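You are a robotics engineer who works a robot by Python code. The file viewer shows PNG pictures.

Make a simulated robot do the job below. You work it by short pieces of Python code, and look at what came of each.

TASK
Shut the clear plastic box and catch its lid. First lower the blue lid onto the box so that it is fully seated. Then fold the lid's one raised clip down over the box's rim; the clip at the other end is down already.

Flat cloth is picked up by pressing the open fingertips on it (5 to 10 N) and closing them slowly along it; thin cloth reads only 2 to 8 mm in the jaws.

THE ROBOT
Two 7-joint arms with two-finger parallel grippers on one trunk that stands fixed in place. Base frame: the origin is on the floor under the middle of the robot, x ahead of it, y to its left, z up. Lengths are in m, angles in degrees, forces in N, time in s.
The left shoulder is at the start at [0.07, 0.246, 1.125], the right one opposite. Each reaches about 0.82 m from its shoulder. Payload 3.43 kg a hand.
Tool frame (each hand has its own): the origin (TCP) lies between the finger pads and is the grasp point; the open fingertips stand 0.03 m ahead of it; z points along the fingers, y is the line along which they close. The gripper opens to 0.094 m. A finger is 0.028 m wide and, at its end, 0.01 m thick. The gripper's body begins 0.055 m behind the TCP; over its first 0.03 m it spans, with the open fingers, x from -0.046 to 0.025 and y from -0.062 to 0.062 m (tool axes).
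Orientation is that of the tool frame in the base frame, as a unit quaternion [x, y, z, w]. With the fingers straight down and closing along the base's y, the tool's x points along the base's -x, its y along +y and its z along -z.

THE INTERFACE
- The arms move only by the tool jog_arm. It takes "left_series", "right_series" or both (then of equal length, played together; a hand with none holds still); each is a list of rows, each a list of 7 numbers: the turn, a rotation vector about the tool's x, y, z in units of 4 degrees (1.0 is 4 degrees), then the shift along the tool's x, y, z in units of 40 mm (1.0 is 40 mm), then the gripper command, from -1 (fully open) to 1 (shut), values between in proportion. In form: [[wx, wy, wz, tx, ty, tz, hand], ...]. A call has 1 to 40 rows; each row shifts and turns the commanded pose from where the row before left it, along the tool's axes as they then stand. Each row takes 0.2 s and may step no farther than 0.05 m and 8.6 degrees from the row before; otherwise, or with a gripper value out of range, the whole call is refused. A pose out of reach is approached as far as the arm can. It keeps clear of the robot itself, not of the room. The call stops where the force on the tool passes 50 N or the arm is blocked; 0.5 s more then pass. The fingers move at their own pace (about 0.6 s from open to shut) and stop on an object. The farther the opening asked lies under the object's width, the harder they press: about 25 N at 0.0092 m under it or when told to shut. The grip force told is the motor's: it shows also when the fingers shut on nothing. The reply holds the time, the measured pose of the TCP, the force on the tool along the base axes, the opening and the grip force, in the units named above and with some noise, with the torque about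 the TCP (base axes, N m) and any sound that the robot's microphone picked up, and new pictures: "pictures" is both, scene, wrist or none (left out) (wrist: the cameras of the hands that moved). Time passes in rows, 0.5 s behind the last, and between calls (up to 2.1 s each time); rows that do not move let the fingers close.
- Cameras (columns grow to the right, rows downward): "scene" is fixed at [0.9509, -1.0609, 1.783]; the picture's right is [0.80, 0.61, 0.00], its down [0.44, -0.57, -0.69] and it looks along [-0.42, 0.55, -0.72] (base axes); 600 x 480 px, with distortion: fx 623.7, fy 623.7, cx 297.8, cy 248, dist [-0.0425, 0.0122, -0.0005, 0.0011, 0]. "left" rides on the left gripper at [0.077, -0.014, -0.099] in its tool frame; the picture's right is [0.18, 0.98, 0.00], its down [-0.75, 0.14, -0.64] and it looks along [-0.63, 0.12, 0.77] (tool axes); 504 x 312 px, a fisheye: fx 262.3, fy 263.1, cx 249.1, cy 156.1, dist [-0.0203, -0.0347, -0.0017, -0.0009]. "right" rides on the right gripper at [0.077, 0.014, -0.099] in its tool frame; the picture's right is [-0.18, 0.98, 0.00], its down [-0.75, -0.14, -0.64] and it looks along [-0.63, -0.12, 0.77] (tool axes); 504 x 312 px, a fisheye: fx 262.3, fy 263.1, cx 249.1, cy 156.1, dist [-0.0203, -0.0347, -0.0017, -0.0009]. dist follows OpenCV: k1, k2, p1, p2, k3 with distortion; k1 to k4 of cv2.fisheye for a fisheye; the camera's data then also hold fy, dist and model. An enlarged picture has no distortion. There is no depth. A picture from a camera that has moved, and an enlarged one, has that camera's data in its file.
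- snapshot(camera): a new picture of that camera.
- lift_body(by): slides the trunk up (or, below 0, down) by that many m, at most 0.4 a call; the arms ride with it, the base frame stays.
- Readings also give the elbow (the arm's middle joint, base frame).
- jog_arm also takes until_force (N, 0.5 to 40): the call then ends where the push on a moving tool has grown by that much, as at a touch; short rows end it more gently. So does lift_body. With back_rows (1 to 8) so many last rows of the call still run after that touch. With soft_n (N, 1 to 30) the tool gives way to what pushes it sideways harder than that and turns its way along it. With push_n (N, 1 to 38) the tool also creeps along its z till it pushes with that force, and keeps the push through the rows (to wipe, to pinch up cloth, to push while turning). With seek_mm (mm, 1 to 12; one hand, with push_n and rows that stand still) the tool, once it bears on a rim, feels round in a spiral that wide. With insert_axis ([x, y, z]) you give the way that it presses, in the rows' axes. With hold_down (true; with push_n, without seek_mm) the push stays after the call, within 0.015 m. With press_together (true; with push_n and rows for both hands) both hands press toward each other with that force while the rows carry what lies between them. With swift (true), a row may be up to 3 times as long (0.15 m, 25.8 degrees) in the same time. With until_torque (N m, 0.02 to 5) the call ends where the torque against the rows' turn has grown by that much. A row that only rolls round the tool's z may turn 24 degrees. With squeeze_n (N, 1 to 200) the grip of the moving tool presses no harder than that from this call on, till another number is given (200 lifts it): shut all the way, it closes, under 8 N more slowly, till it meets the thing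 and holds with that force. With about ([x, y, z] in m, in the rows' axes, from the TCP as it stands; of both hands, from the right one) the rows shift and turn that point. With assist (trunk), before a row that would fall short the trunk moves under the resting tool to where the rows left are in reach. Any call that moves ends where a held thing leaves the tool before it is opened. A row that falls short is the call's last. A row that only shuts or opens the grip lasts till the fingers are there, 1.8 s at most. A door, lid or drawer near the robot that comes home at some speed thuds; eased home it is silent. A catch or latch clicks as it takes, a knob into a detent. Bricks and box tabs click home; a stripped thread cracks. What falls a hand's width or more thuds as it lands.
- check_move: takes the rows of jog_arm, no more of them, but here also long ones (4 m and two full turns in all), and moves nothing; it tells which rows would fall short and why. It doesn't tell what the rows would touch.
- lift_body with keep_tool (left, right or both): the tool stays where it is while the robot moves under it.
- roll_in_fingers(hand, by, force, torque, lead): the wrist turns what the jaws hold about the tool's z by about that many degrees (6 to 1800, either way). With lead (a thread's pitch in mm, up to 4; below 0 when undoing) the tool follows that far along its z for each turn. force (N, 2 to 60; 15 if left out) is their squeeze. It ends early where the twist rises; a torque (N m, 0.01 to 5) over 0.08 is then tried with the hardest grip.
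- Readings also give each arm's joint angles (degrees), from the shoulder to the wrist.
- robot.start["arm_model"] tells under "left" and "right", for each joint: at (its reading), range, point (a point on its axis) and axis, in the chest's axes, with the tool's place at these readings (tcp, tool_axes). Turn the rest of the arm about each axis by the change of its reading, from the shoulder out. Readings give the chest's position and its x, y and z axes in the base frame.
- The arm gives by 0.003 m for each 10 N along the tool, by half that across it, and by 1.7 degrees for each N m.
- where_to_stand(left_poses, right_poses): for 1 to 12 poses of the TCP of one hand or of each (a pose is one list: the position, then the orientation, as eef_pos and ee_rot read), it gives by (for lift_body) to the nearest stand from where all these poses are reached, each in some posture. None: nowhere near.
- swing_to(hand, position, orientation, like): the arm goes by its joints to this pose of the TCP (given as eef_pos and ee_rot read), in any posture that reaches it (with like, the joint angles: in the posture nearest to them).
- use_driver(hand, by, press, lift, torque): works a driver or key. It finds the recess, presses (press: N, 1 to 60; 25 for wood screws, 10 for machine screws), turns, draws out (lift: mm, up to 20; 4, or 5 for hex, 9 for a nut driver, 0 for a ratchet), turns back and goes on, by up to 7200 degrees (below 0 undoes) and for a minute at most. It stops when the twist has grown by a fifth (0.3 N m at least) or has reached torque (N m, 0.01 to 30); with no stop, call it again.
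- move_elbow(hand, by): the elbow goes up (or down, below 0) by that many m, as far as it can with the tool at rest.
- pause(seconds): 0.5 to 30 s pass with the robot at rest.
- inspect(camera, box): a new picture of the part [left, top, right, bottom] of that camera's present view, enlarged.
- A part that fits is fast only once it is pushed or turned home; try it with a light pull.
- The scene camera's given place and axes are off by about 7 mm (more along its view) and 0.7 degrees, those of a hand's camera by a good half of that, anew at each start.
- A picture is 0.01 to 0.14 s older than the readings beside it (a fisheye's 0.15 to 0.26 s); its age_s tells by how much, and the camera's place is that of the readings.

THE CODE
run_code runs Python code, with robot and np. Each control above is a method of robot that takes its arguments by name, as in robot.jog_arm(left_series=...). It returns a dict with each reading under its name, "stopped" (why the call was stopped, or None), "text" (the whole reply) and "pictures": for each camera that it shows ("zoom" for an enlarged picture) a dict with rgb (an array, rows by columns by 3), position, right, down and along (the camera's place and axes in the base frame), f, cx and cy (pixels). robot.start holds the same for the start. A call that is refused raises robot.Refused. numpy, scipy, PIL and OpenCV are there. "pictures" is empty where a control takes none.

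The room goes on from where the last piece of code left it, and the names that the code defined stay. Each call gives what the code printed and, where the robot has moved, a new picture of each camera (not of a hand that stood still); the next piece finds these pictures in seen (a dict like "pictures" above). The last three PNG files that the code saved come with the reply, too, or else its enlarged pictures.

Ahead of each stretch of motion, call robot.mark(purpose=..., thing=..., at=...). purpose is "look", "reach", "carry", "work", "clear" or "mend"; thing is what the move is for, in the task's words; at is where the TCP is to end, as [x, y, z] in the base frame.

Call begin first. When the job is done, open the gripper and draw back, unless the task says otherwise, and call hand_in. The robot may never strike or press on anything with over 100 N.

Request:
begin()

```text
The code runs in /workdir/runs/start0.
time: 0.0
left_eef_pos: [0.5872, -0.0026, 1.0403]
left_ee_rot: [0.0, 1.0, 0.0, 0.0]
left_force: [-0.5, -0.9, -0.2]
left_wrist_torque: [-0.02, 0.0, -0.03]
left_grip_width: 0.0938
left_grasp_force: 0.1
left_joint angles: [128.6, -11.4, 32.0, 54.2, 8.6, -91.3, 60.6]
left_elbow: [0.3034, 0.1725, 1.278]
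right_eef_pos: [0.1849, -0.5948, 0.9577]
right_ee_rot: [0.0, 1.0, 0.0, -0.001]
right_force: [0.1, 1.2, 0.0]
right_wrist_torque: [0.04, 0.0, -0.01]
right_grip_width: 0.0942
right_grasp_force: 0.1
right_joint angles: [120.0, 6.5, -83.5, 119.5, -135.4, 80.1, 37.4]
right_elbow: [0.3169, -0.3074, 1.2649]
trunk travel left (down, up): [-0.705, 0.135]
chest position: [-0.0006, -0.0003, 1.1247]
chest axes: [[1.0, 0.0, -0.0001], [0.0, 1.0, 0.0002], [0.0001, -0.0002, 1.0]]
at 0 s; pictures: scene, right, left
```

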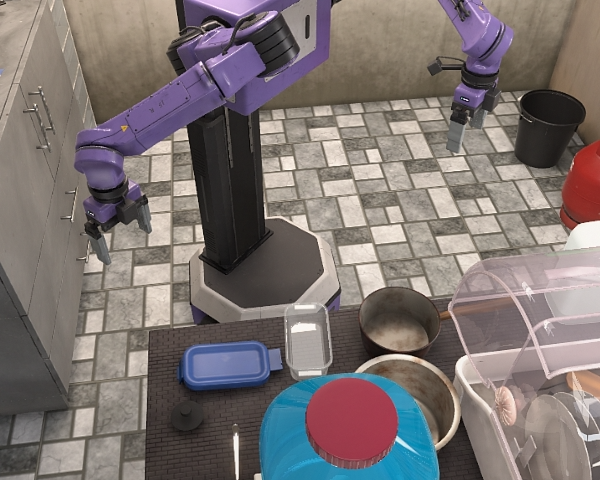

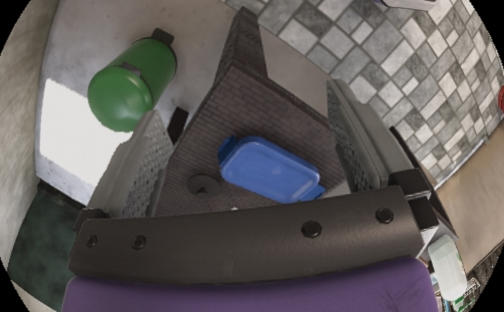

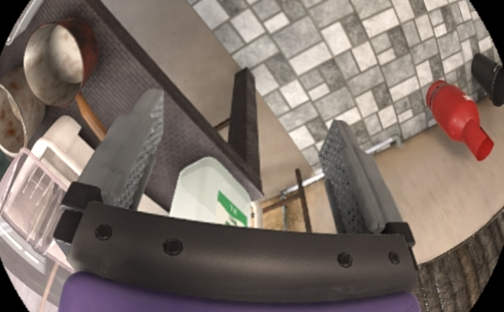

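```python
import cv2
from PIL import Image
print(robot.start.keys())
for k,v in robot.start['pictures'].items():
    print(k,{a:(b if a!='rgb' else b.shape) for a,b in v.items()})
print(robot.start['arm_model'])
z1=robot.inspect(camera='scene',box=[160,280,360,440])
z2=robot.inspect(camera='right',box=[190,110,370,230])
for z in (z1,z2):
    print({a:(b if a!='rgb' else b.shape) for a,b in z['pictures']['zoom'].items()})
```

```text
dict_keys(['stopped', 'text', 'time', 'left_eef_pos', 'left_ee_rot', 'left_force', 'left_wrist_torque', 'left_grip_width', 'left_grasp_force', 'left_joint angles', 'left_elbow', 'right_eef_pos', 'right_ee_rot', 'right_force', 'right_wrist_torque', 'right_grip_width', 'right_grasp_force', 'right_joint angles', 'right_elbow', 'trunk travel left (down, up)', 'chest position', 'chest axes', 'pictures', 'arm_model'])
scene {'position': array([ 0.9509, -1.0609,  1.783 ]), 'right': array([0.795 , 0.6067, 0.    ]), 'down': array([ 0.4377, -0.5735, -0.6925]), 'along': array([-0.4201,  0.5505, -0.7215]), 'f': 623.7, 'cx': 297.8, 'cy': 248.0, 'fy': 623.7, 'dist': array([-0.0425,  0.0122, -0.0005,  0.0011,  0.    ]), 'model': 'radial', 'age_s': 0.042, 'rgb': (480, 600, 3)}
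right {'position': array([ 0.11  , -0.5814,  1.0564]), 'right': array([1.840e-01, 9.829e-01, 5.000e-04]), 'down': array([ 0.7536, -0.1414,  0.6418]), 'along': array([ 0.631 , -0.1177, -0.7668]), 'f': 262.3, 'cx': 249.1, 'cy': 156.1, 'fy': 263.1, 'dist': array([-0.0203, -0.0347, -0.0017, -0.0009]), 'model': 'fisheye', 'age_s': 0.166, 'rgb': (312, 504, 3)}
left {'position': array([ 0.509 , -0.0157,  1.1388]), 'right': array([-1.824e-01,  9.832e-01, -8.000e-04]), 'down': array([0.7531, 0.1401, 0.6427]), 'along': array([ 0.6321,  0.1166, -0.7661]), 'f': 262.3, 'cx': 249.1, 'cy': 156.1, 'fy': 263.1, 'dist': array([-0.0203, -0.0347, -0.0017, -0.0009]), 'model': 'fisheye', 'age_s': 0.207, 'rgb': (312, 504, 3)}
{'left': {'at': [128.64, -11.45, 32.02, 54.22, 8.55, -91.29, 60.62], 'range': [[-66.0, 170.0], [-23.0, 147.0], [-147.0, 147.0], [2.0, 144.0], [-164.0, 164.0], [-164.0, 164.0], [-172.0, 172.0]], 'point': [[0.0698, 0.1773, 0.0], [0.0698, 0.2465, 0.0], [0.1363, 0.2293, 0.0532], [0.3047, 0.1737, 0.1557], [0.4021, 0.1204, 0.1582], [0.5865, -0.0019, 0.1053], [0.5865, -0.002, 0.0503]], 'axis': [[0.0, -1.0, 0.0002], [-0.6246, 0.0002, 0.781], [-0.7654, 0.1983, -0.6122], [0.4626, 0.8309, -0.3092], [-0.8105, 0.5377, 0.2324], [-0.7552, -0.4241, 0.4998], [-0.0008, 0.0005, 1.0]], 'slides': [False, False, False, False, False, False, False], 'tcp': [0.5866, -0.002, -0.0847], 'tool_axes': [[-1.0, 0.0005, -0.0008], [0.0005, 1.0, -0.0005], [0.0008, -0.0005, -1.0]]}, 'right': {'at': [119.97, 6.53, -83.47, 119.55, -135.38, 80.07, 37.37], 'range': [[-66.0, 170.0], [-23.0, 147.0], [-147.0, 147.0], [2.0, 144.0], [-164.0, 164.0], [-164.0, 164.0], [-172.0, 172.0]], 'point': [[0.0698, -0.1768, 0.0001], [0.0698, -0.2461, 0.0001], [0.1446, -0.2559, 0.0432], [0.3178, -0.3082, 0.1393], [0.2902, -0.4115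, 0.1092], [0.1855, -0.5941, 0.0229], [0.1855, -0.5941, -0.0321]], 'axis': [[0.0, -1.0, 0.0002], [0.4996, -0.0002, -0.8663], [0.8606, -0.1136, 0.4964], [0.5076, 0.1127, -0.8542], [-0.4601, -0.8027, -0.3794], [0.5258, -0.6882, -0.5], [0.0001, -0.0002, -1.0]], 'slides': [False, False, False, False, False, False, False], 'tcp': [0.1855, -0.5941, -0.1671], 'tool_axes': [[-1.0, -0.0001, -0.0001], [-0.0001, 1.0, -0.0002], [0.0001, -0.0002, -1.0]]}}
{'position': array([ 0.9509, -1.0609,  1.783 ]), 'right': array([0.795 , 0.6067, 0.    ]), 'down': array([ 0.4377, -0.5735, -0.6925]), 'along': array([-0.4201,  0.5505, -0.7215]), 'f': 1850.5, 'cx': 413.3, 'cy': -95.0, 'age_s': 0.042, 'rgb': (479, 600, 3)}
{'position': array([ 0.11  , -0.5814,  1.0564]), 'right': array([1.840e-01, 9.829e-01, 5.000e-04]), 'down': array([ 0.7536, -0.1414,  0.6418]), 'along': array([ 0.631 , -0.1177, -0.7668]), 'f': 668.7, 'cx': 157.7, 'cy': 210.8, 'age_s': 0.166, 'rgb': (504, 504, 3)}
at 0 s; pictures: 002_zoom.png, 003_zoom.png
```

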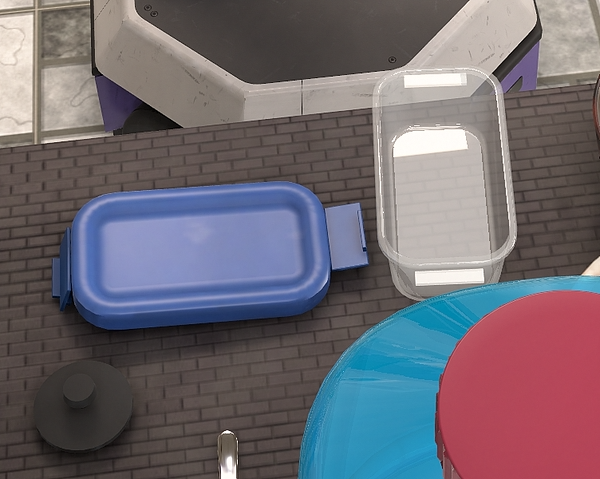

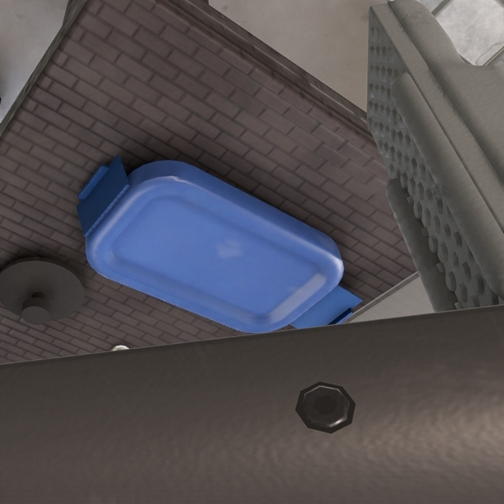

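```python
zA=robot.inspect(camera='scene',box=[170,325,290,405])['pictures']['zoom']
zB=robot.inspect(camera='scene',box=[255,295,365,385])['pictures']['zoom']
zC=robot.inspect(camera='right',box=[210,125,335,215])['pictures']['zoom']
for z in (zA,zB,zC):
    print({a:(b if a!='rgb' else b.shape) for a,b in z.items()})
```

```text
{'position': array([ 0.9509, -1.0609,  1.783 ]), 'right': array([0.795 , 0.6067, 0.    ]), 'down': array([ 0.4377, -0.5735, -0.6925]), 'along': array([-0.4201,  0.5505, -0.7215]), 'f': 3100.5, 'cx': 638.8, 'cy': -344.7, 'age_s': 0.042, 'rgb': (479, 600, 3)}
{'position': array([ 0.9509, -1.0609,  1.783 ]), 'right': array([0.795 , 0.6067, 0.    ]), 'down': array([ 0.4377, -0.5735, -0.6925]), 'along': array([-0.4201,  0.5505, -0.7215]), 'f': 3303.8, 'cx': 235.2, 'cy': -249.3, 'age_s': 0.042, 'rgb': (479, 600, 3)}
{'position': array([ 0.11  , -0.5814,  1.0564]), 'right': array([1.840e-01, 9.829e-01, 5.000e-04]), 'down': array([ 0.7536, -0.1414,  0.6418]), 'along': array([ 0.631 , -0.1177, -0.7668]), 'f': 1006.9, 'cx': 153.8, 'cy': 194.6, 'age_s': 0.166, 'rgb': (504, 504, 3)}
at 0 s; pictures: 004_zoom.png, 005_zoom.png, 006_zoom.png
```

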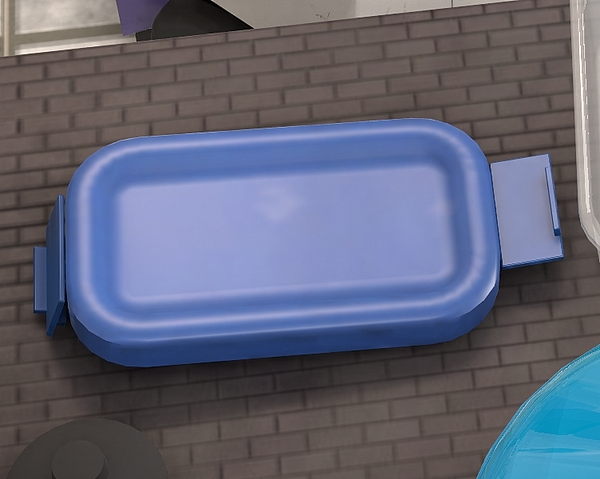

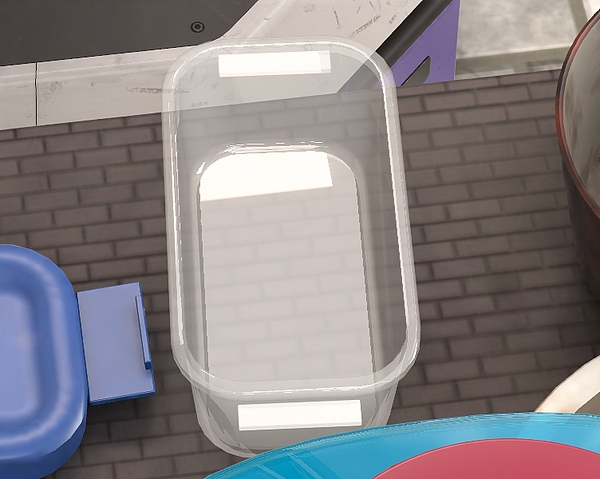

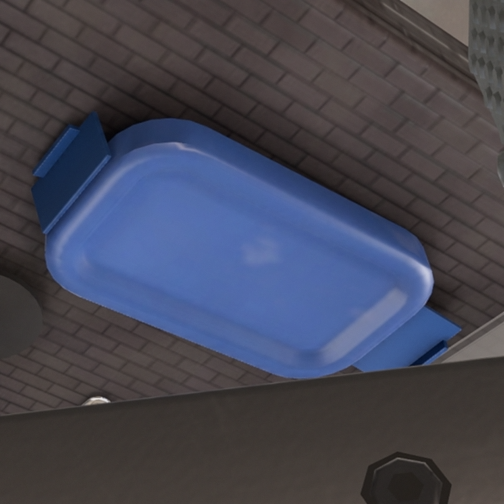

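```python
from scipy.spatial.transform import Rotation as Rot
from scipy.optimize import least_squares
np.set_printoptions(precision=4,suppress=True)
def camR(c): return np.array([c['right'],c['down'],c['along']]).T
def ray(c,uv):
    u,v=uv
    fy=c.get('fy',c['f'])
    K=np.array([[c['f'],0,c['cx']],[0,fy,c['cy']],[0,0,1]])
    if c.get('model')=='fisheye':
        p=cv2.fisheye.undistortPoints(np.array([[[u,v]]],float),K,np.array(c['dist'],float))[0,0]
    elif c.get('model')=='radial':
        p=cv2.undistortPoints(np.array([[[u,v]]],float),K,np.array(c['dist'],float))[0,0]
    else: p=np.array([(u-c['cx'])/c['f'],(v-c['cy'])/fy])
    d=camR(c)@np.array([p[0],p[1],1.]); return np.array(c['position']),d/np.linalg.norm(d)
def proj(c,P):
    P=np.atleast_2d(P); X=(P-c['position'])@camR(c)
    fy=c.get('fy',c['f'])
    K=np.array([[c['f'],0,c['cx']],[0,fy,c['cy']],[0,0,1]])
    if c.get('model')=='fisheye':
        return cv2.fisheye.projectPoints(X[None].astype(float),np.zeros(3),np.zeros(3),K,np.array(c['dist'],float))[0][0]
    if c.get('model')=='radial':
        return cv2.projectPoints(X.astype(float),np.zeros(3),np.zeros(3),K,np.array(c['dist'],float))[0][:,0]
    return np.c_[c['cx']+c['f']*X[:,0]/X[:,2],c['cy']+fy*X[:,1]/X[:,2]]
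def tri(*obs):
    A=np.zeros((3,3));b=np.zeros(3);rs=[ray(c,uv) for c,uv in obs]
    for o,d in rs:
        M=np.eye(3)-np.outer(d,d);A+=M;b+=M@o
    P=np.linalg.solve(A,b)
    return P,[round(float(np.linalg.norm(np.cross(P-o,d))),4) for o,d in rs]
def onz(c,uv,z):
    o,d=ray(c,uv); return o+d*(z-o[2])/d[2]
for n,a,b in [('dn top far',(62,196),(110,158)),('dn top near',(63,302),(47,232)),('dn bot near',(49,335),(32,190)),('lip near',(35,311),(35,174)),('lip far',(34,248),(70,127)),('up far outer',(549,154),(461,328))]:
    print(n,tri((zA,a),(zC,b)))
S0=robot.start['pictures']['scene'];R0=robot.start['pictures']['right'];L0=robot.start['pictures']['left']
print('table corner',tri((S0,(149,331)),(R0,(232,63))))
Z1=z1['pictures']['zoom'];Z2=z2['pictures']['zoom']
print('knob',tri((Z1,(78,388)),(Z2,(35,314))))
print('spoon',tri((Z1,(228,431)),(Z2,(121,346))))
Image.fromarray(cv2.resize(S0['rgb'],None,fx=2,fy=2,interpolation=cv2.INTER_CUBIC)).save('s0.png')
Image.fromarray(cv2.resize(R0['rgb'],None,fx=2,fy=2,interpolation=cv2.INTER_CUBIC)).save('r0.png')
Image.fromarray(cv2.resize(L0['rgb'],None,fx=2,fy=2,interpolation=cv2.INTER_CUBIC)).save('l0.png')
```

```text
dn top far (array([ 0.3448, -0.6436,  0.7442]), [0.001, 0.001])
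dn top near (array([ 0.3791, -0.678 ,  0.7432]), [0.0009, 0.0009])
dn bot near (array([ 0.3732, -0.6844,  0.7214]), [0.0004, 0.0004])
lip near (array([ 0.3627, -0.6805,  0.7239]), [0.0009, 0.0009])
lip far (array([ 0.3416, -0.6601,  0.7239]), [0.0008, 0.0008])
up far outer (array([ 0.4815, -0.505 ,  0.7342]), [0.0009, 0.0009])
table corner (array([ 0.2253, -0.6278,  0.7124]), [0.0012, 0.0012])
knob (array([ 0.4363, -0.7279,  0.7509]), [0.0002, 0.0002])
spoon (array([ 0.5168, -0.6851,  0.722 ]), [0.0017, 0.0017])
at 0 s; pictures: s0.png, r0.png, l0.png
```

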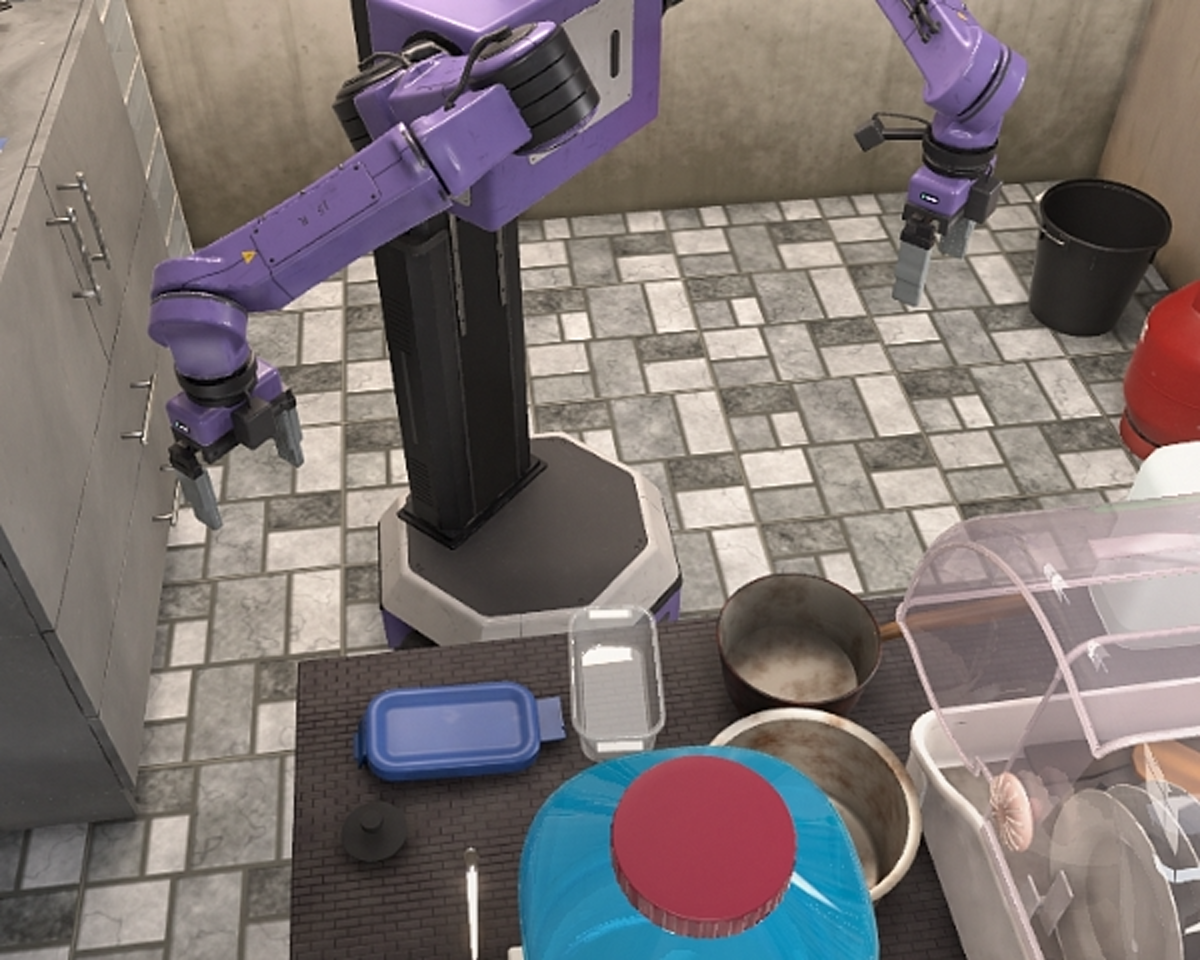

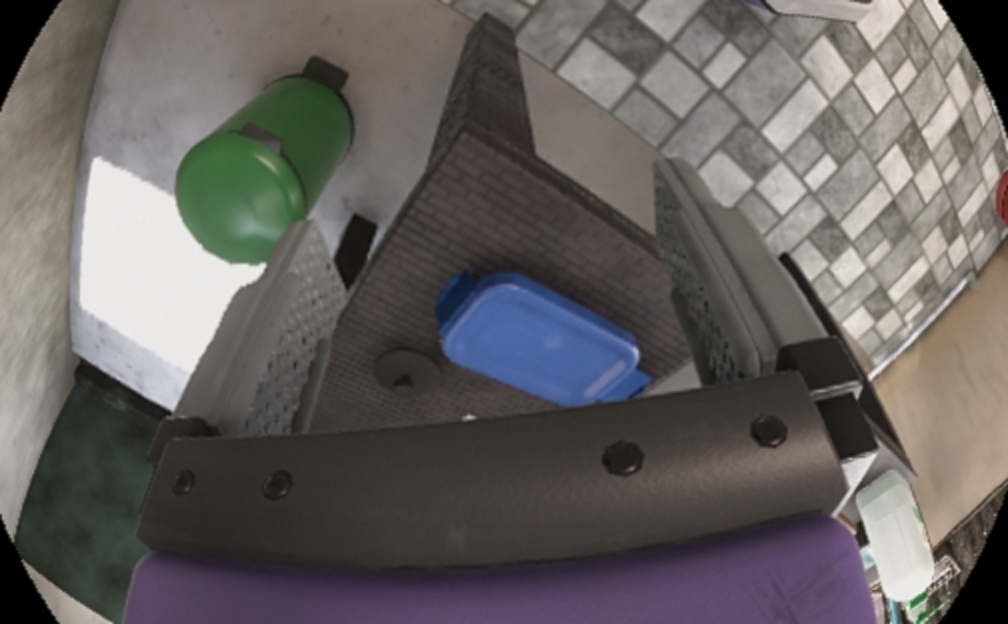

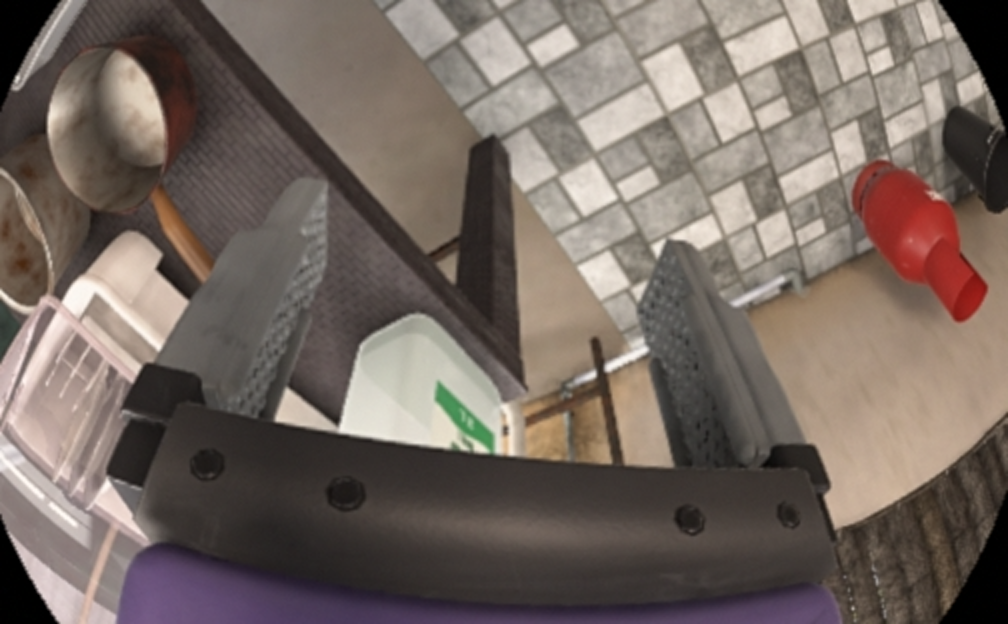

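```python
zD=robot.inspect(camera='left',box=[0,0,70,70])['pictures']['zoom']
zE=robot.inspect(camera='scene',box=[170,330,245,400])['pictures']['zoom']
zF=robot.inspect(camera='scene',box=[225,325,300,395])['pictures']['zoom']
for z in (zD,zE,zF):
    print({a:(b if a!='rgb' else b.shape) for a,b in z.items()})
for z in (0.76,0.77,0.78,0.79):
    a=[onz(zB,p,z) for p in [(162,110),(171,340),(397,95),(421,330),(275,37),(300,398)]]
    print(z,np.array(a),np.linalg.norm(a[0]-a[2]),np.linalg.norm(a[1]-a[3]),np.linalg.norm(a[4]-a[5]))
a=[onz(zA,p,z) for p,z in [((150,133),.742),((400,118),.735),((150,367),.728),((430,346),.72),((66,245),.742),((497,220),.733)]]
print(np.array(a))
```

```text
{'position': array([ 0.509 , -0.0157,  1.1388]), 'right': array([-0.1824,  0.9832, -0.0008]), 'down': array([0.7531, 0.1401, 0.6427]), 'along': array([ 0.6321,  0.1166, -0.7661]), 'f': 293.2, 'cx': 628.4, 'cy': 628.4, 'age_s': 0.207, 'rgb': (504, 504, 3)}
{'position': array([ 0.9509, -1.0609,  1.783 ]), 'right': array([0.795 , 0.6067, 0.    ]), 'down': array([ 0.4377, -0.5735, -0.6925]), 'along': array([-0.4201,  0.5505, -0.7215]), 'f': 4226.9, 'cx': 914.7, 'cy': -556.8, 'age_s': 0.042, 'rgb': (479, 600, 3)}
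{'position': array([ 0.9509, -1.0609,  1.783 ]), 'right': array([0.795 , 0.6067, 0.    ]), 'down': array([ 0.4377, -0.5735, -0.6925]), 'along': array([-0.4201,  0.5505, -0.7215]), 'f': 4242.0, 'cx': 540.9, 'cy': -524.5, 'age_s': 0.042, 'rgb': (479, 600, 3)}
0.76 [[ 0.45   -0.4515  0.76  ]
 [ 0.5181 -0.5326  0.76  ]
 [ 0.5184 -0.3901  0.76  ]
 [ 0.5885 -0.4734  0.76  ]
 [ 0.4632 -0.3958  0.76  ]
 [ 0.5705 -0.5238  0.76  ]] 0.09186978369157552 0.09188534024776134 0.16705034323308302
0.77 [[ 0.4549 -0.4574  0.77  ]
 [ 0.5224 -0.5377  0.77  ]
 [ 0.5226 -0.3966  0.77  ]
 [ 0.592  -0.4792  0.77  ]
 [ 0.4679 -0.4023  0.77  ]
 [ 0.5742 -0.5291  0.77  ]] 0.09097174084024048 0.09098714532842843 0.16541739755143028
0.78 [[ 0.4598 -0.4634  0.78  ]
 [ 0.5266 -0.5429  0.78  ]
 [ 0.5268 -0.4032  0.78  ]
 [ 0.5955 -0.4849  0.78  ]
 [ 0.4727 -0.4088  0.78  ]
 [ 0.5779 -0.5343  0.78  ]] 0.09007369798890542 0.09008895040909554 0.16378445186977736
0.79 [[ 0.4647 -0.4693  0.79  ]
 [ 0.5308 -0.5481  0.79  ]
 [ 0.5311 -0.4097  0.79  ]
 [ 0.5991 -0.4907  0.79  ]
 [ 0.4775 -0.4153  0.79  ]
 [ 0.5816 -0.5396  0.79  ]] 0.0891756551375705 0.08919075548976255 0.16215150618812466
[[ 0.3501 -0.6002  0.742 ]
 [ 0.4223 -0.5296  0.735 ]
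 [ 0.4177 -0.6736  0.728 ]
 [ 0.4944 -0.5974  0.72  ]
 [ 0.3607 -0.6591  0.742 ]
 [ 0.4842 -0.5427  0.733 ]]
at 0 s; pictures: 007_zoom.png, 008_zoom.png, 009_zoom.png
```

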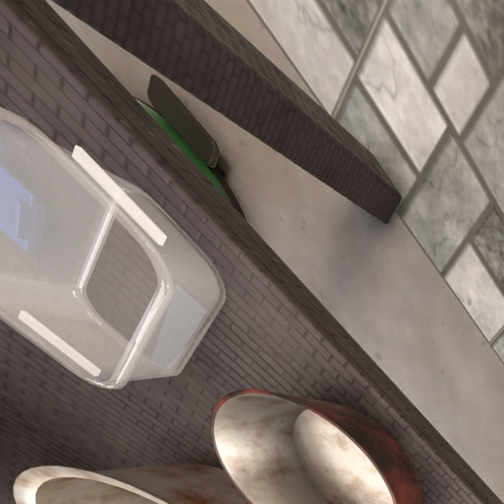

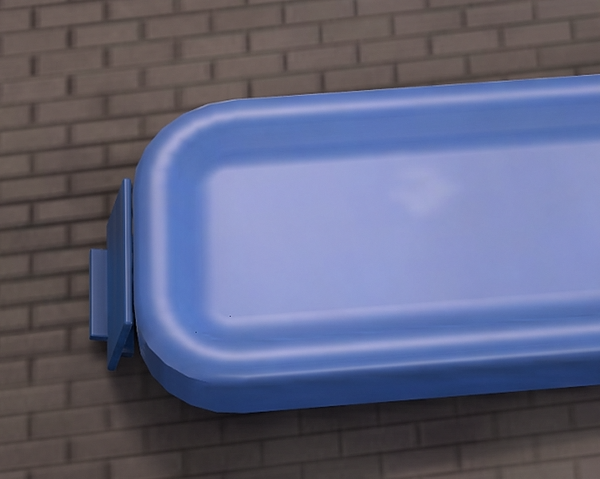

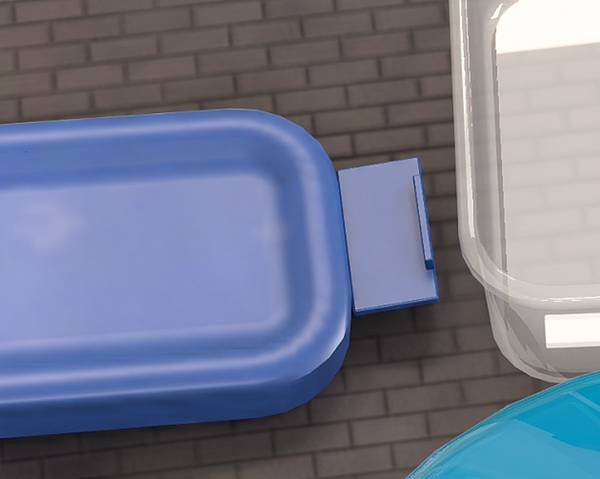

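```python
zG=robot.inspect(camera='left',box=[0,8,30,50])['pictures']['zoom']
zH=robot.inspect(camera='scene',box=[275,297,340,345])['pictures']['zoom']
zI=robot.inspect(camera='scene',box=[278,340,343,388])['pictures']['zoom']
for z in (zG,zH,zI):
    print({a:(b if a!='rgb' else b.shape) for a,b in z.items()})
def big(c,name,s=2,box=None):
    im=c['rgb']
    if box: im=im[box[1]:box[3],box[0]:box[2]]
    Image.fromarray(cv2.resize(im,None,fx=s,fy=s,interpolation=cv2.INTER_CUBIC)).save(name)
big(zG,'g.png');big(zH,'h.png');big(zI,'i.png')
```

```text
{'position': array([ 0.509 , -0.0157,  1.1388]), 'right': array([-0.1824,  0.9832, -0.0008]), 'down': array([0.7531, 0.1401, 0.6427]), 'along': array([ 0.6321,  0.1166, -0.7661]), 'f': 337.0, 'cx': 722.4, 'cy': 722.4, 'age_s': 0.207, 'rgb': (504, 504, 3)}
{'position': array([ 0.9509, -1.0609,  1.783 ]), 'right': array([0.795 , 0.6067, 0.    ]), 'down': array([ 0.4377, -0.5735, -0.6925]), 'along': array([-0.4201,  0.5505, -0.7215]), 'f': 5748.8, 'cx': 210.5, 'cy': -434.7, 'age_s': 0.042, 'rgb': (479, 600, 3)}
{'position': array([ 0.9509, -1.0609,  1.783 ]), 'right': array([0.795 , 0.6067, 0.    ]), 'down': array([ 0.4377, -0.5735, -0.6925]), 'along': array([-0.4201,  0.5505, -0.7215]), 'f': 5741.5, 'cx': 183.2, 'cy': -830.8, 'age_s': 0.042, 'rgb': (479, 600, 3)}
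at 0 s; pictures: g.png, h.png, i.png
```

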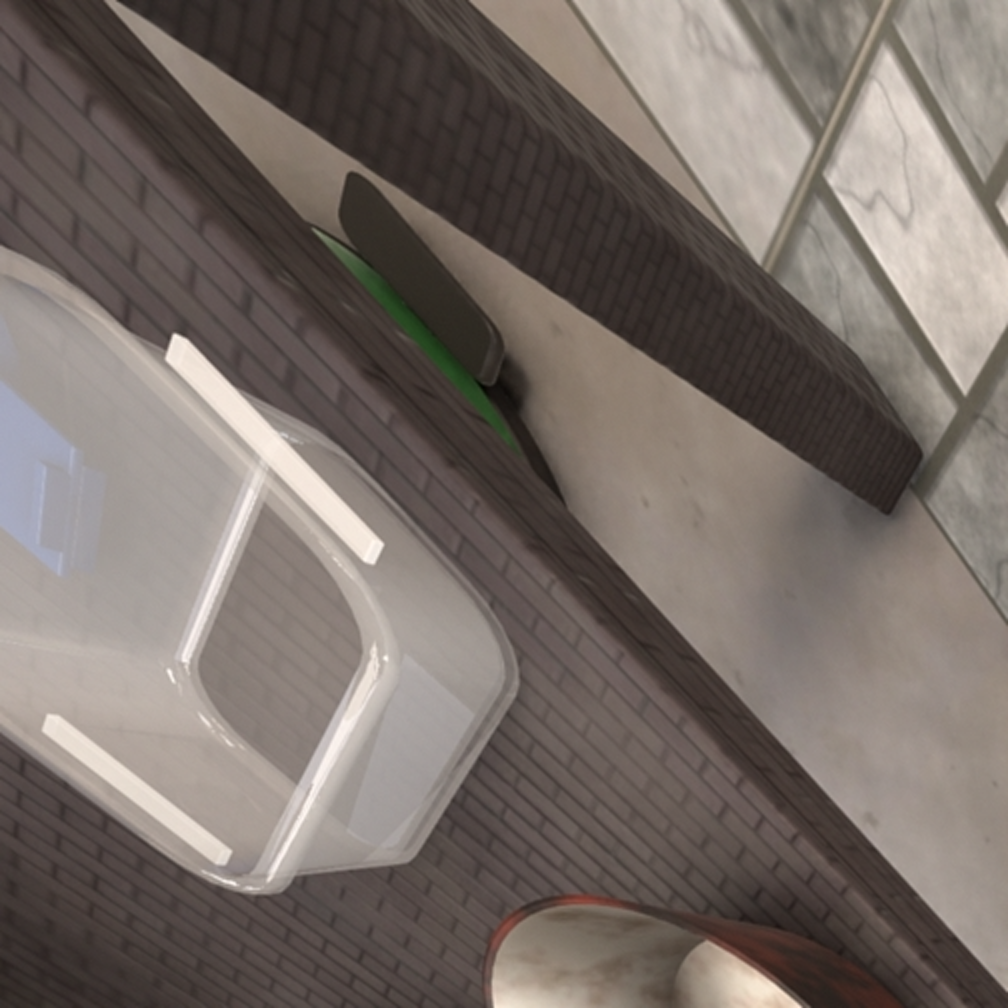

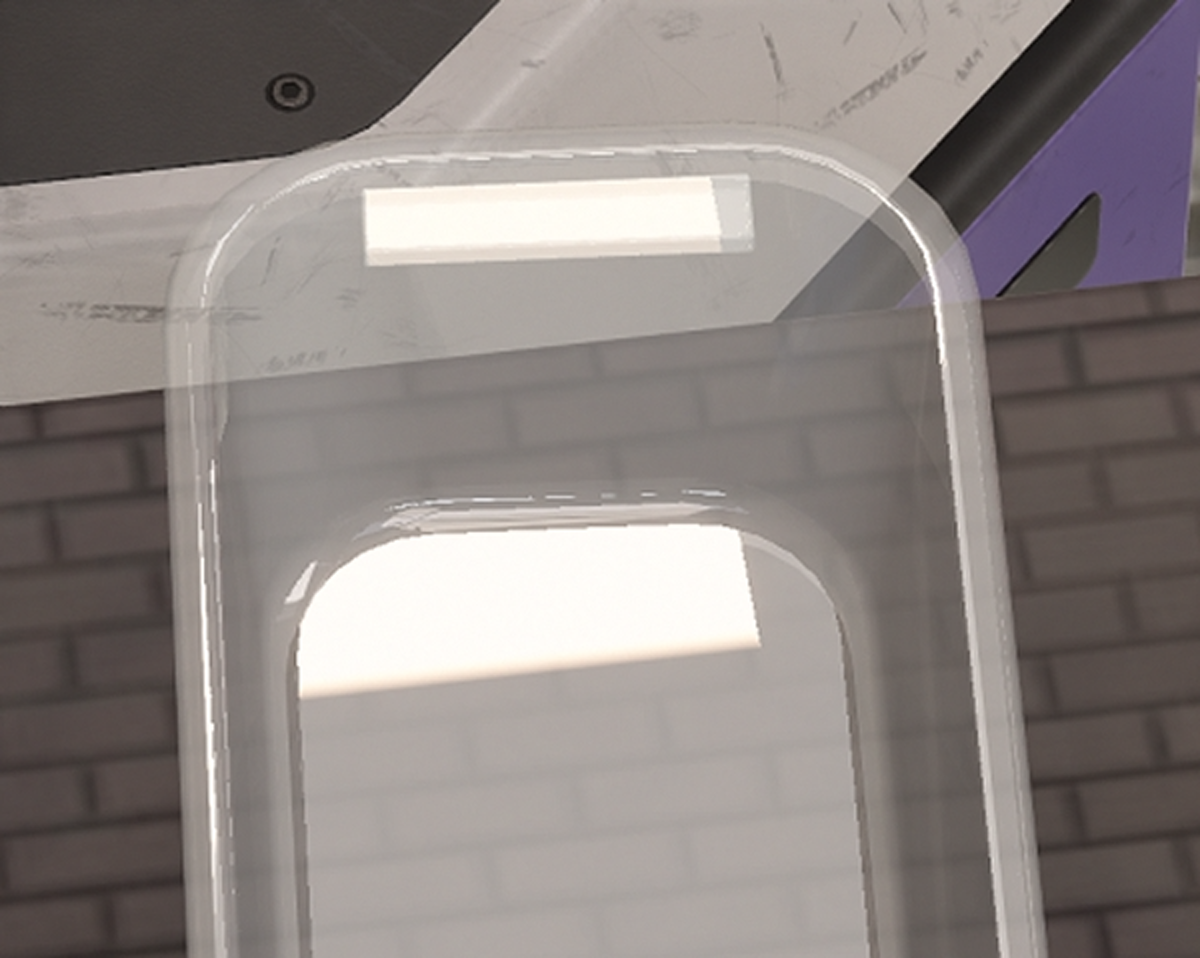

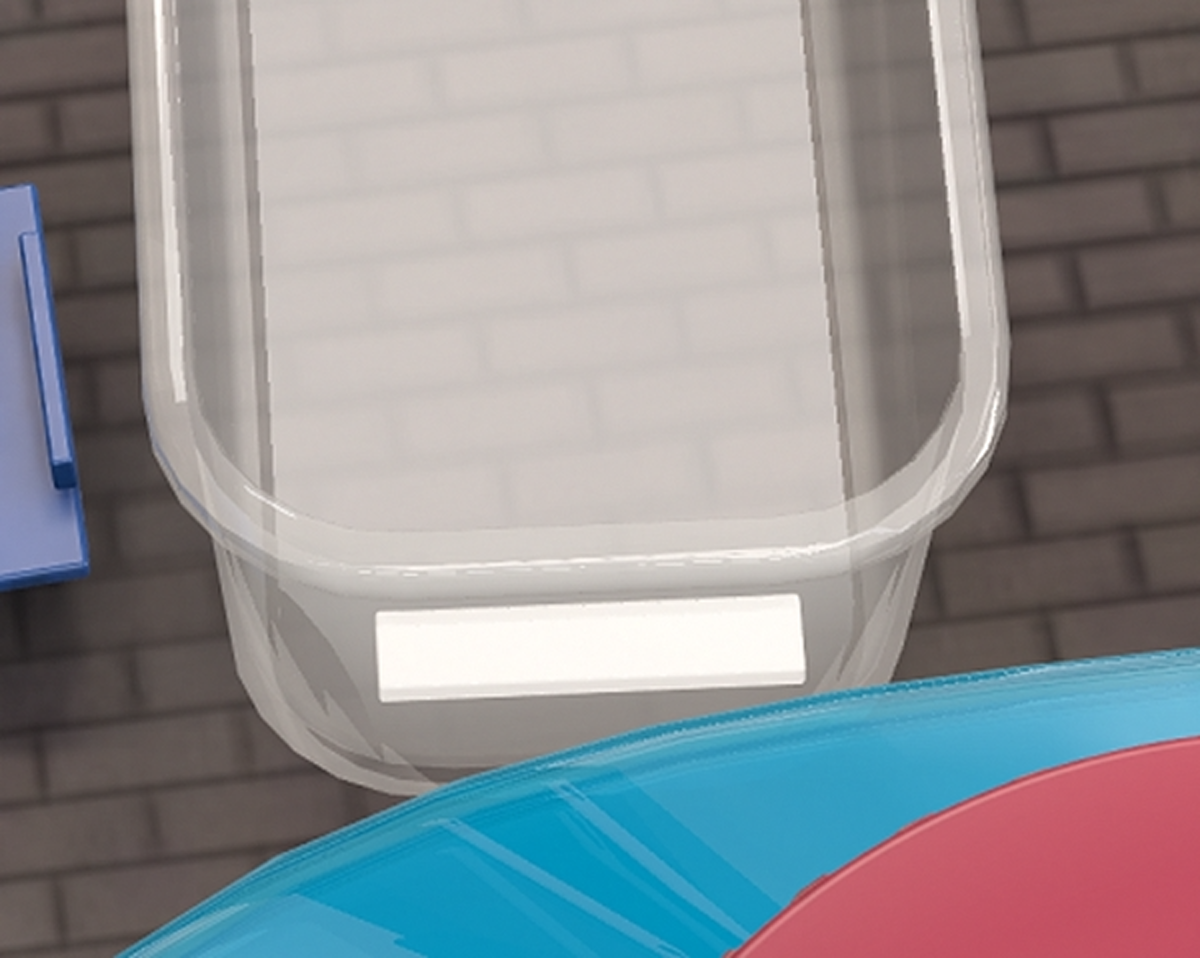

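```python
h=lambda p:((p[0]+.5)/2-.5,(p[1]+.5)/2-.5)
obs=[(zH,(364,191),(174,334)),(zH,(750,174),(375,541)),(zH,(753,232),(368,565)),(zH,(365,249),(166,360)),
(zI,(376,613),(47,716)),(zI,(799,595),(223,848)),(zI,(805,665),(218,864)),(zI,(380,685),(41,733))]
LP=[]
for c,a,b in obs:
    P,e=tri((c,h(a)),(zG,h(b)));LP.append(P);print(P,e)
LP=np.array(LP)
print(LP.mean(0), np.linalg.norm(LP[[0,1]].mean(0)-LP[[6,7]].mean(0)))
d=LP[:4].mean(0)-LP[4:].mean(0);print(np.degrees(np.arctan2(d[1],d[0])))
print('clip corners',tri((zI,h((32,186))),(zG,h((72,450)))),tri((zI,h((84,568))),(zG,h((57,573)))))
print(tri((zC,(461,328)),(zG,h((72,450)))))
zJ=robot.inspect(camera='scene',box=[75,190,170,275])['pictures']['zoom']
zK=robot.inspect(camera='scene',box=[425,85,510,160])['pictures']['zoom']
big(zJ,'j.png');big(zK,'k.png');big(zC,'c.png')
```

```text
[ 0.454  -0.4197  0.7648] [0.0006, 0.0006]
[ 0.4877 -0.3913  0.765 ] [0.001, 0.001]
[ 0.4936 -0.3979  0.7652] [0.0016, 0.0016]
[ 0.4595 -0.4263  0.7651] [0.0008, 0.0008]
[ 0.5581 -0.5436  0.7677] [0.0007, 0.0007]
[ 0.5909 -0.515   0.7669] [0.0005, 0.0005]
[ 0.5969 -0.5216  0.7673] [0.0008, 0.0008]
[ 0.5638 -0.5503  0.768 ] [0.0008, 0.0008]
[ 0.5256 -0.4707  0.7662] 0.17035722228114994
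129.96120855946782
clip corners (array([ 0.483 , -0.5074,  0.7366]), [0.0006, 0.0006]) (array([ 0.5173, -0.5423,  0.7366]), [0.0, 0.0])
(array([ 0.4824, -0.5053,  0.7361]), [0.002, 0.002])
at 0 s; pictures: j.png, k.png, c.png
```

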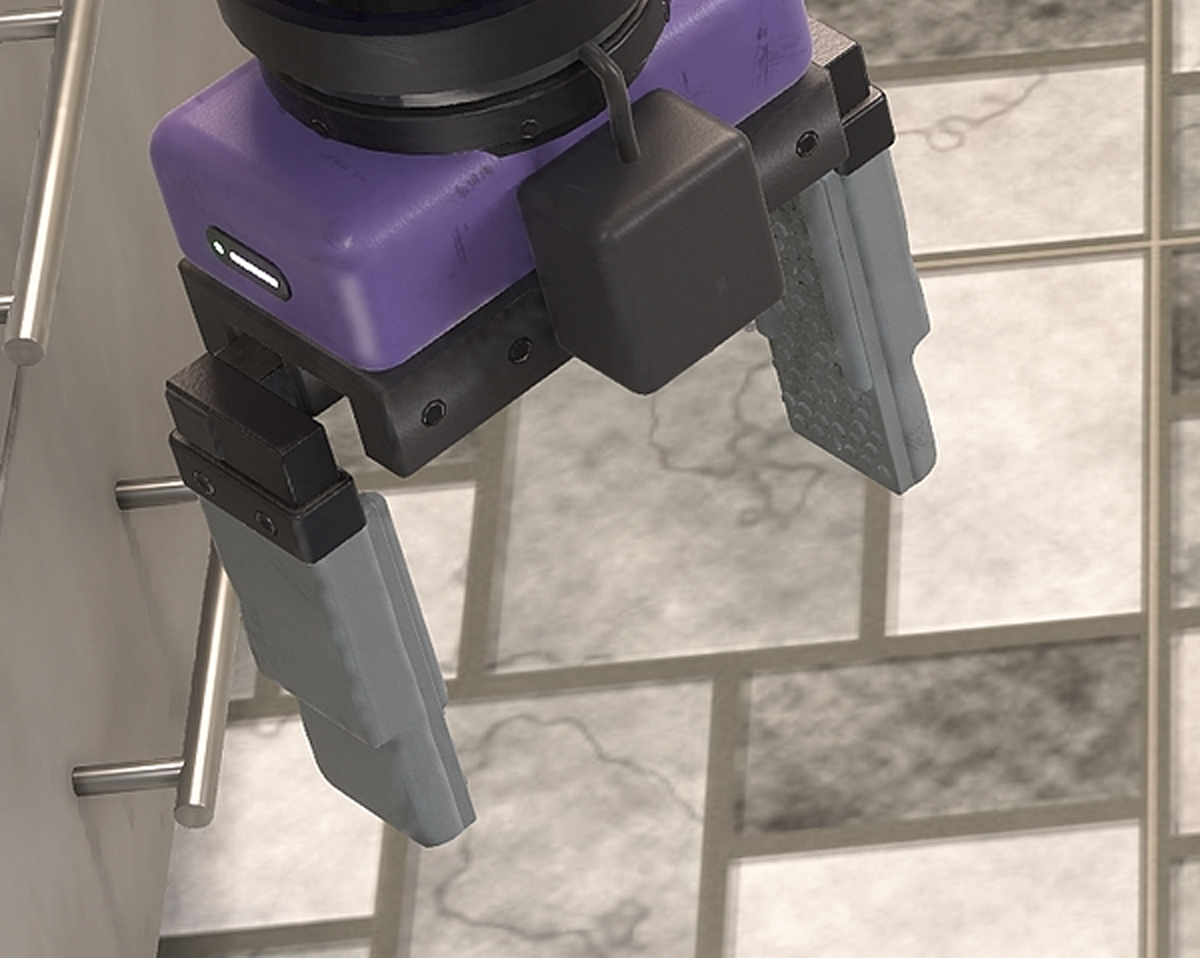

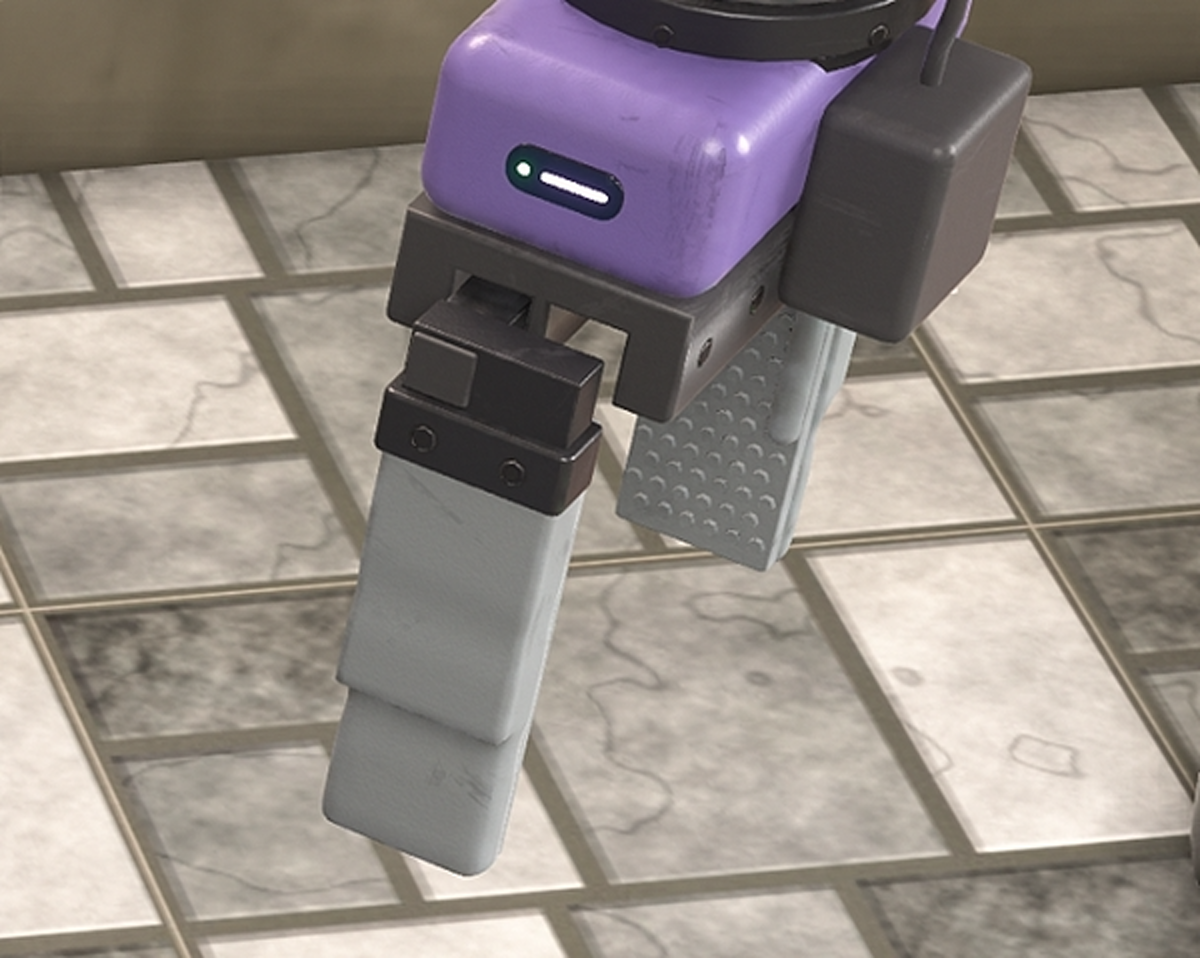

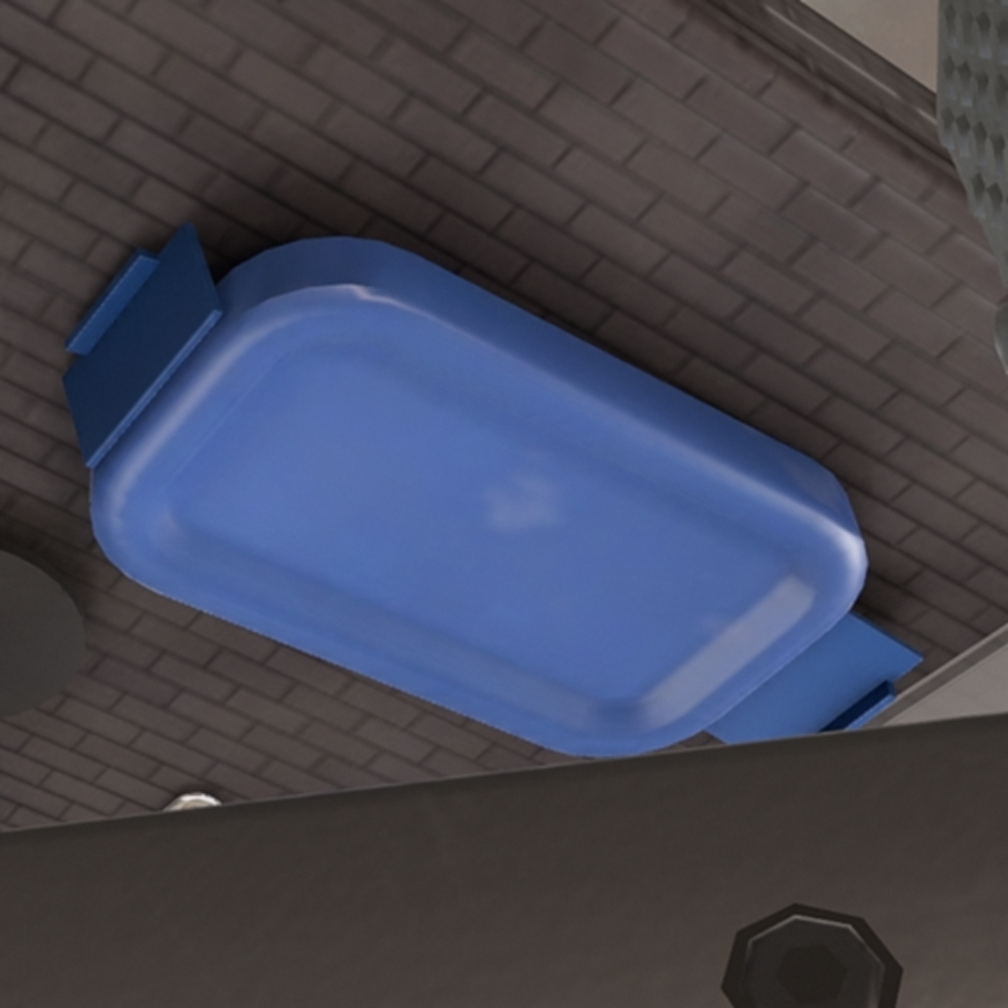

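```python
rt=np.array([0.1850,-0.5946,0.9577]);lt=np.array([0.5868,-0.0024,1.0402])
for c,t,l in [(zJ,rt,[((-.014,.047),(793,428)),((.014,.047),(900,494)),((.014,-.047),(475,820))]),(zK,lt,[((-.014,.047),(617,514)),((.014,.047),(765,571))])]:
    for (dx,dy),uv in l:
        P=t+[dx,dy,-.03];p=proj(c,P)[0];dep=(P-c['position'])@c['along']
        print(p,h(uv),(np.array(h(uv))-p)*dep/c['f'])
def bluemask(c):
    im=c['rgb'].astype(float); s=im[...,2]-im[...,0]
    return s
for c,n in((zA,'ma.png'),(zC,'mc.png')):
    s=bluemask(c);Image.fromarray(np.clip(s*3+60,0,255).astype(np.uint8)).save(n)
```

```text
[408.4504 202.5892] (396.25, 213.75) [-0.0043  0.0039]
[463.9018 236.6008] (449.75, 246.75) [-0.0049  0.0035]
[256.2066 394.3721] (237.25, 409.75) [-0.0063  0.0051]
[323.8596 249.9326] (308.25, 256.75) [-0.0053  0.0023]
[400.4387 279.6369] (382.25, 285.25) [-0.0061  0.0019]
at 0 s; pictures: ma.png, mc.png
```

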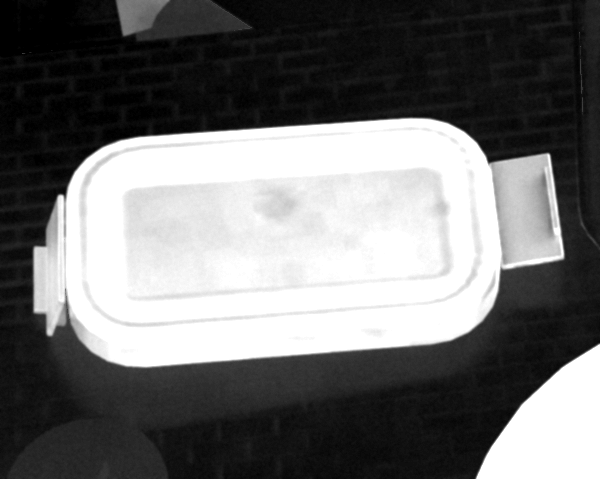

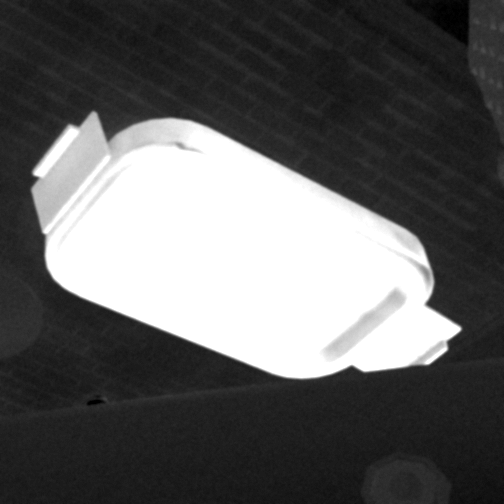

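```python
zRf=robot.inspect(camera='right',box=[130,50,360,200])['pictures']['zoom']
zLf=robot.inspect(camera='left',box=[135,60,365,200])['pictures']['zoom']
big(zRf,'rf.png');big(zLf,'lf.png')
for c,t in((zRf,rt),(zLf,lt)):
    print(c['position'],c['f'],c['cx'],c['cy'])
    print(2*proj(c,[t+[dx,dy,-.03] for dy in(-.047,.047) for dx in(-.014,.014)])+.5)
```

```text
[ 0.11   -0.5814  1.0564] 497.1 262.4 323.0
[[194.4304 452.725 ]
 [262.1622 603.4184]
 [856.5634 337.4216]
 [851.7205 512.6691]]
[ 0.509  -0.0157  1.1388] 504.2 249.6 311.1
[[165.8457 328.7819]
 [170.8171 502.195 ]
 [829.7935 441.8992]
 [762.5941 591.4539]]
at 0 s; pictures: rf.png, lf.png
```

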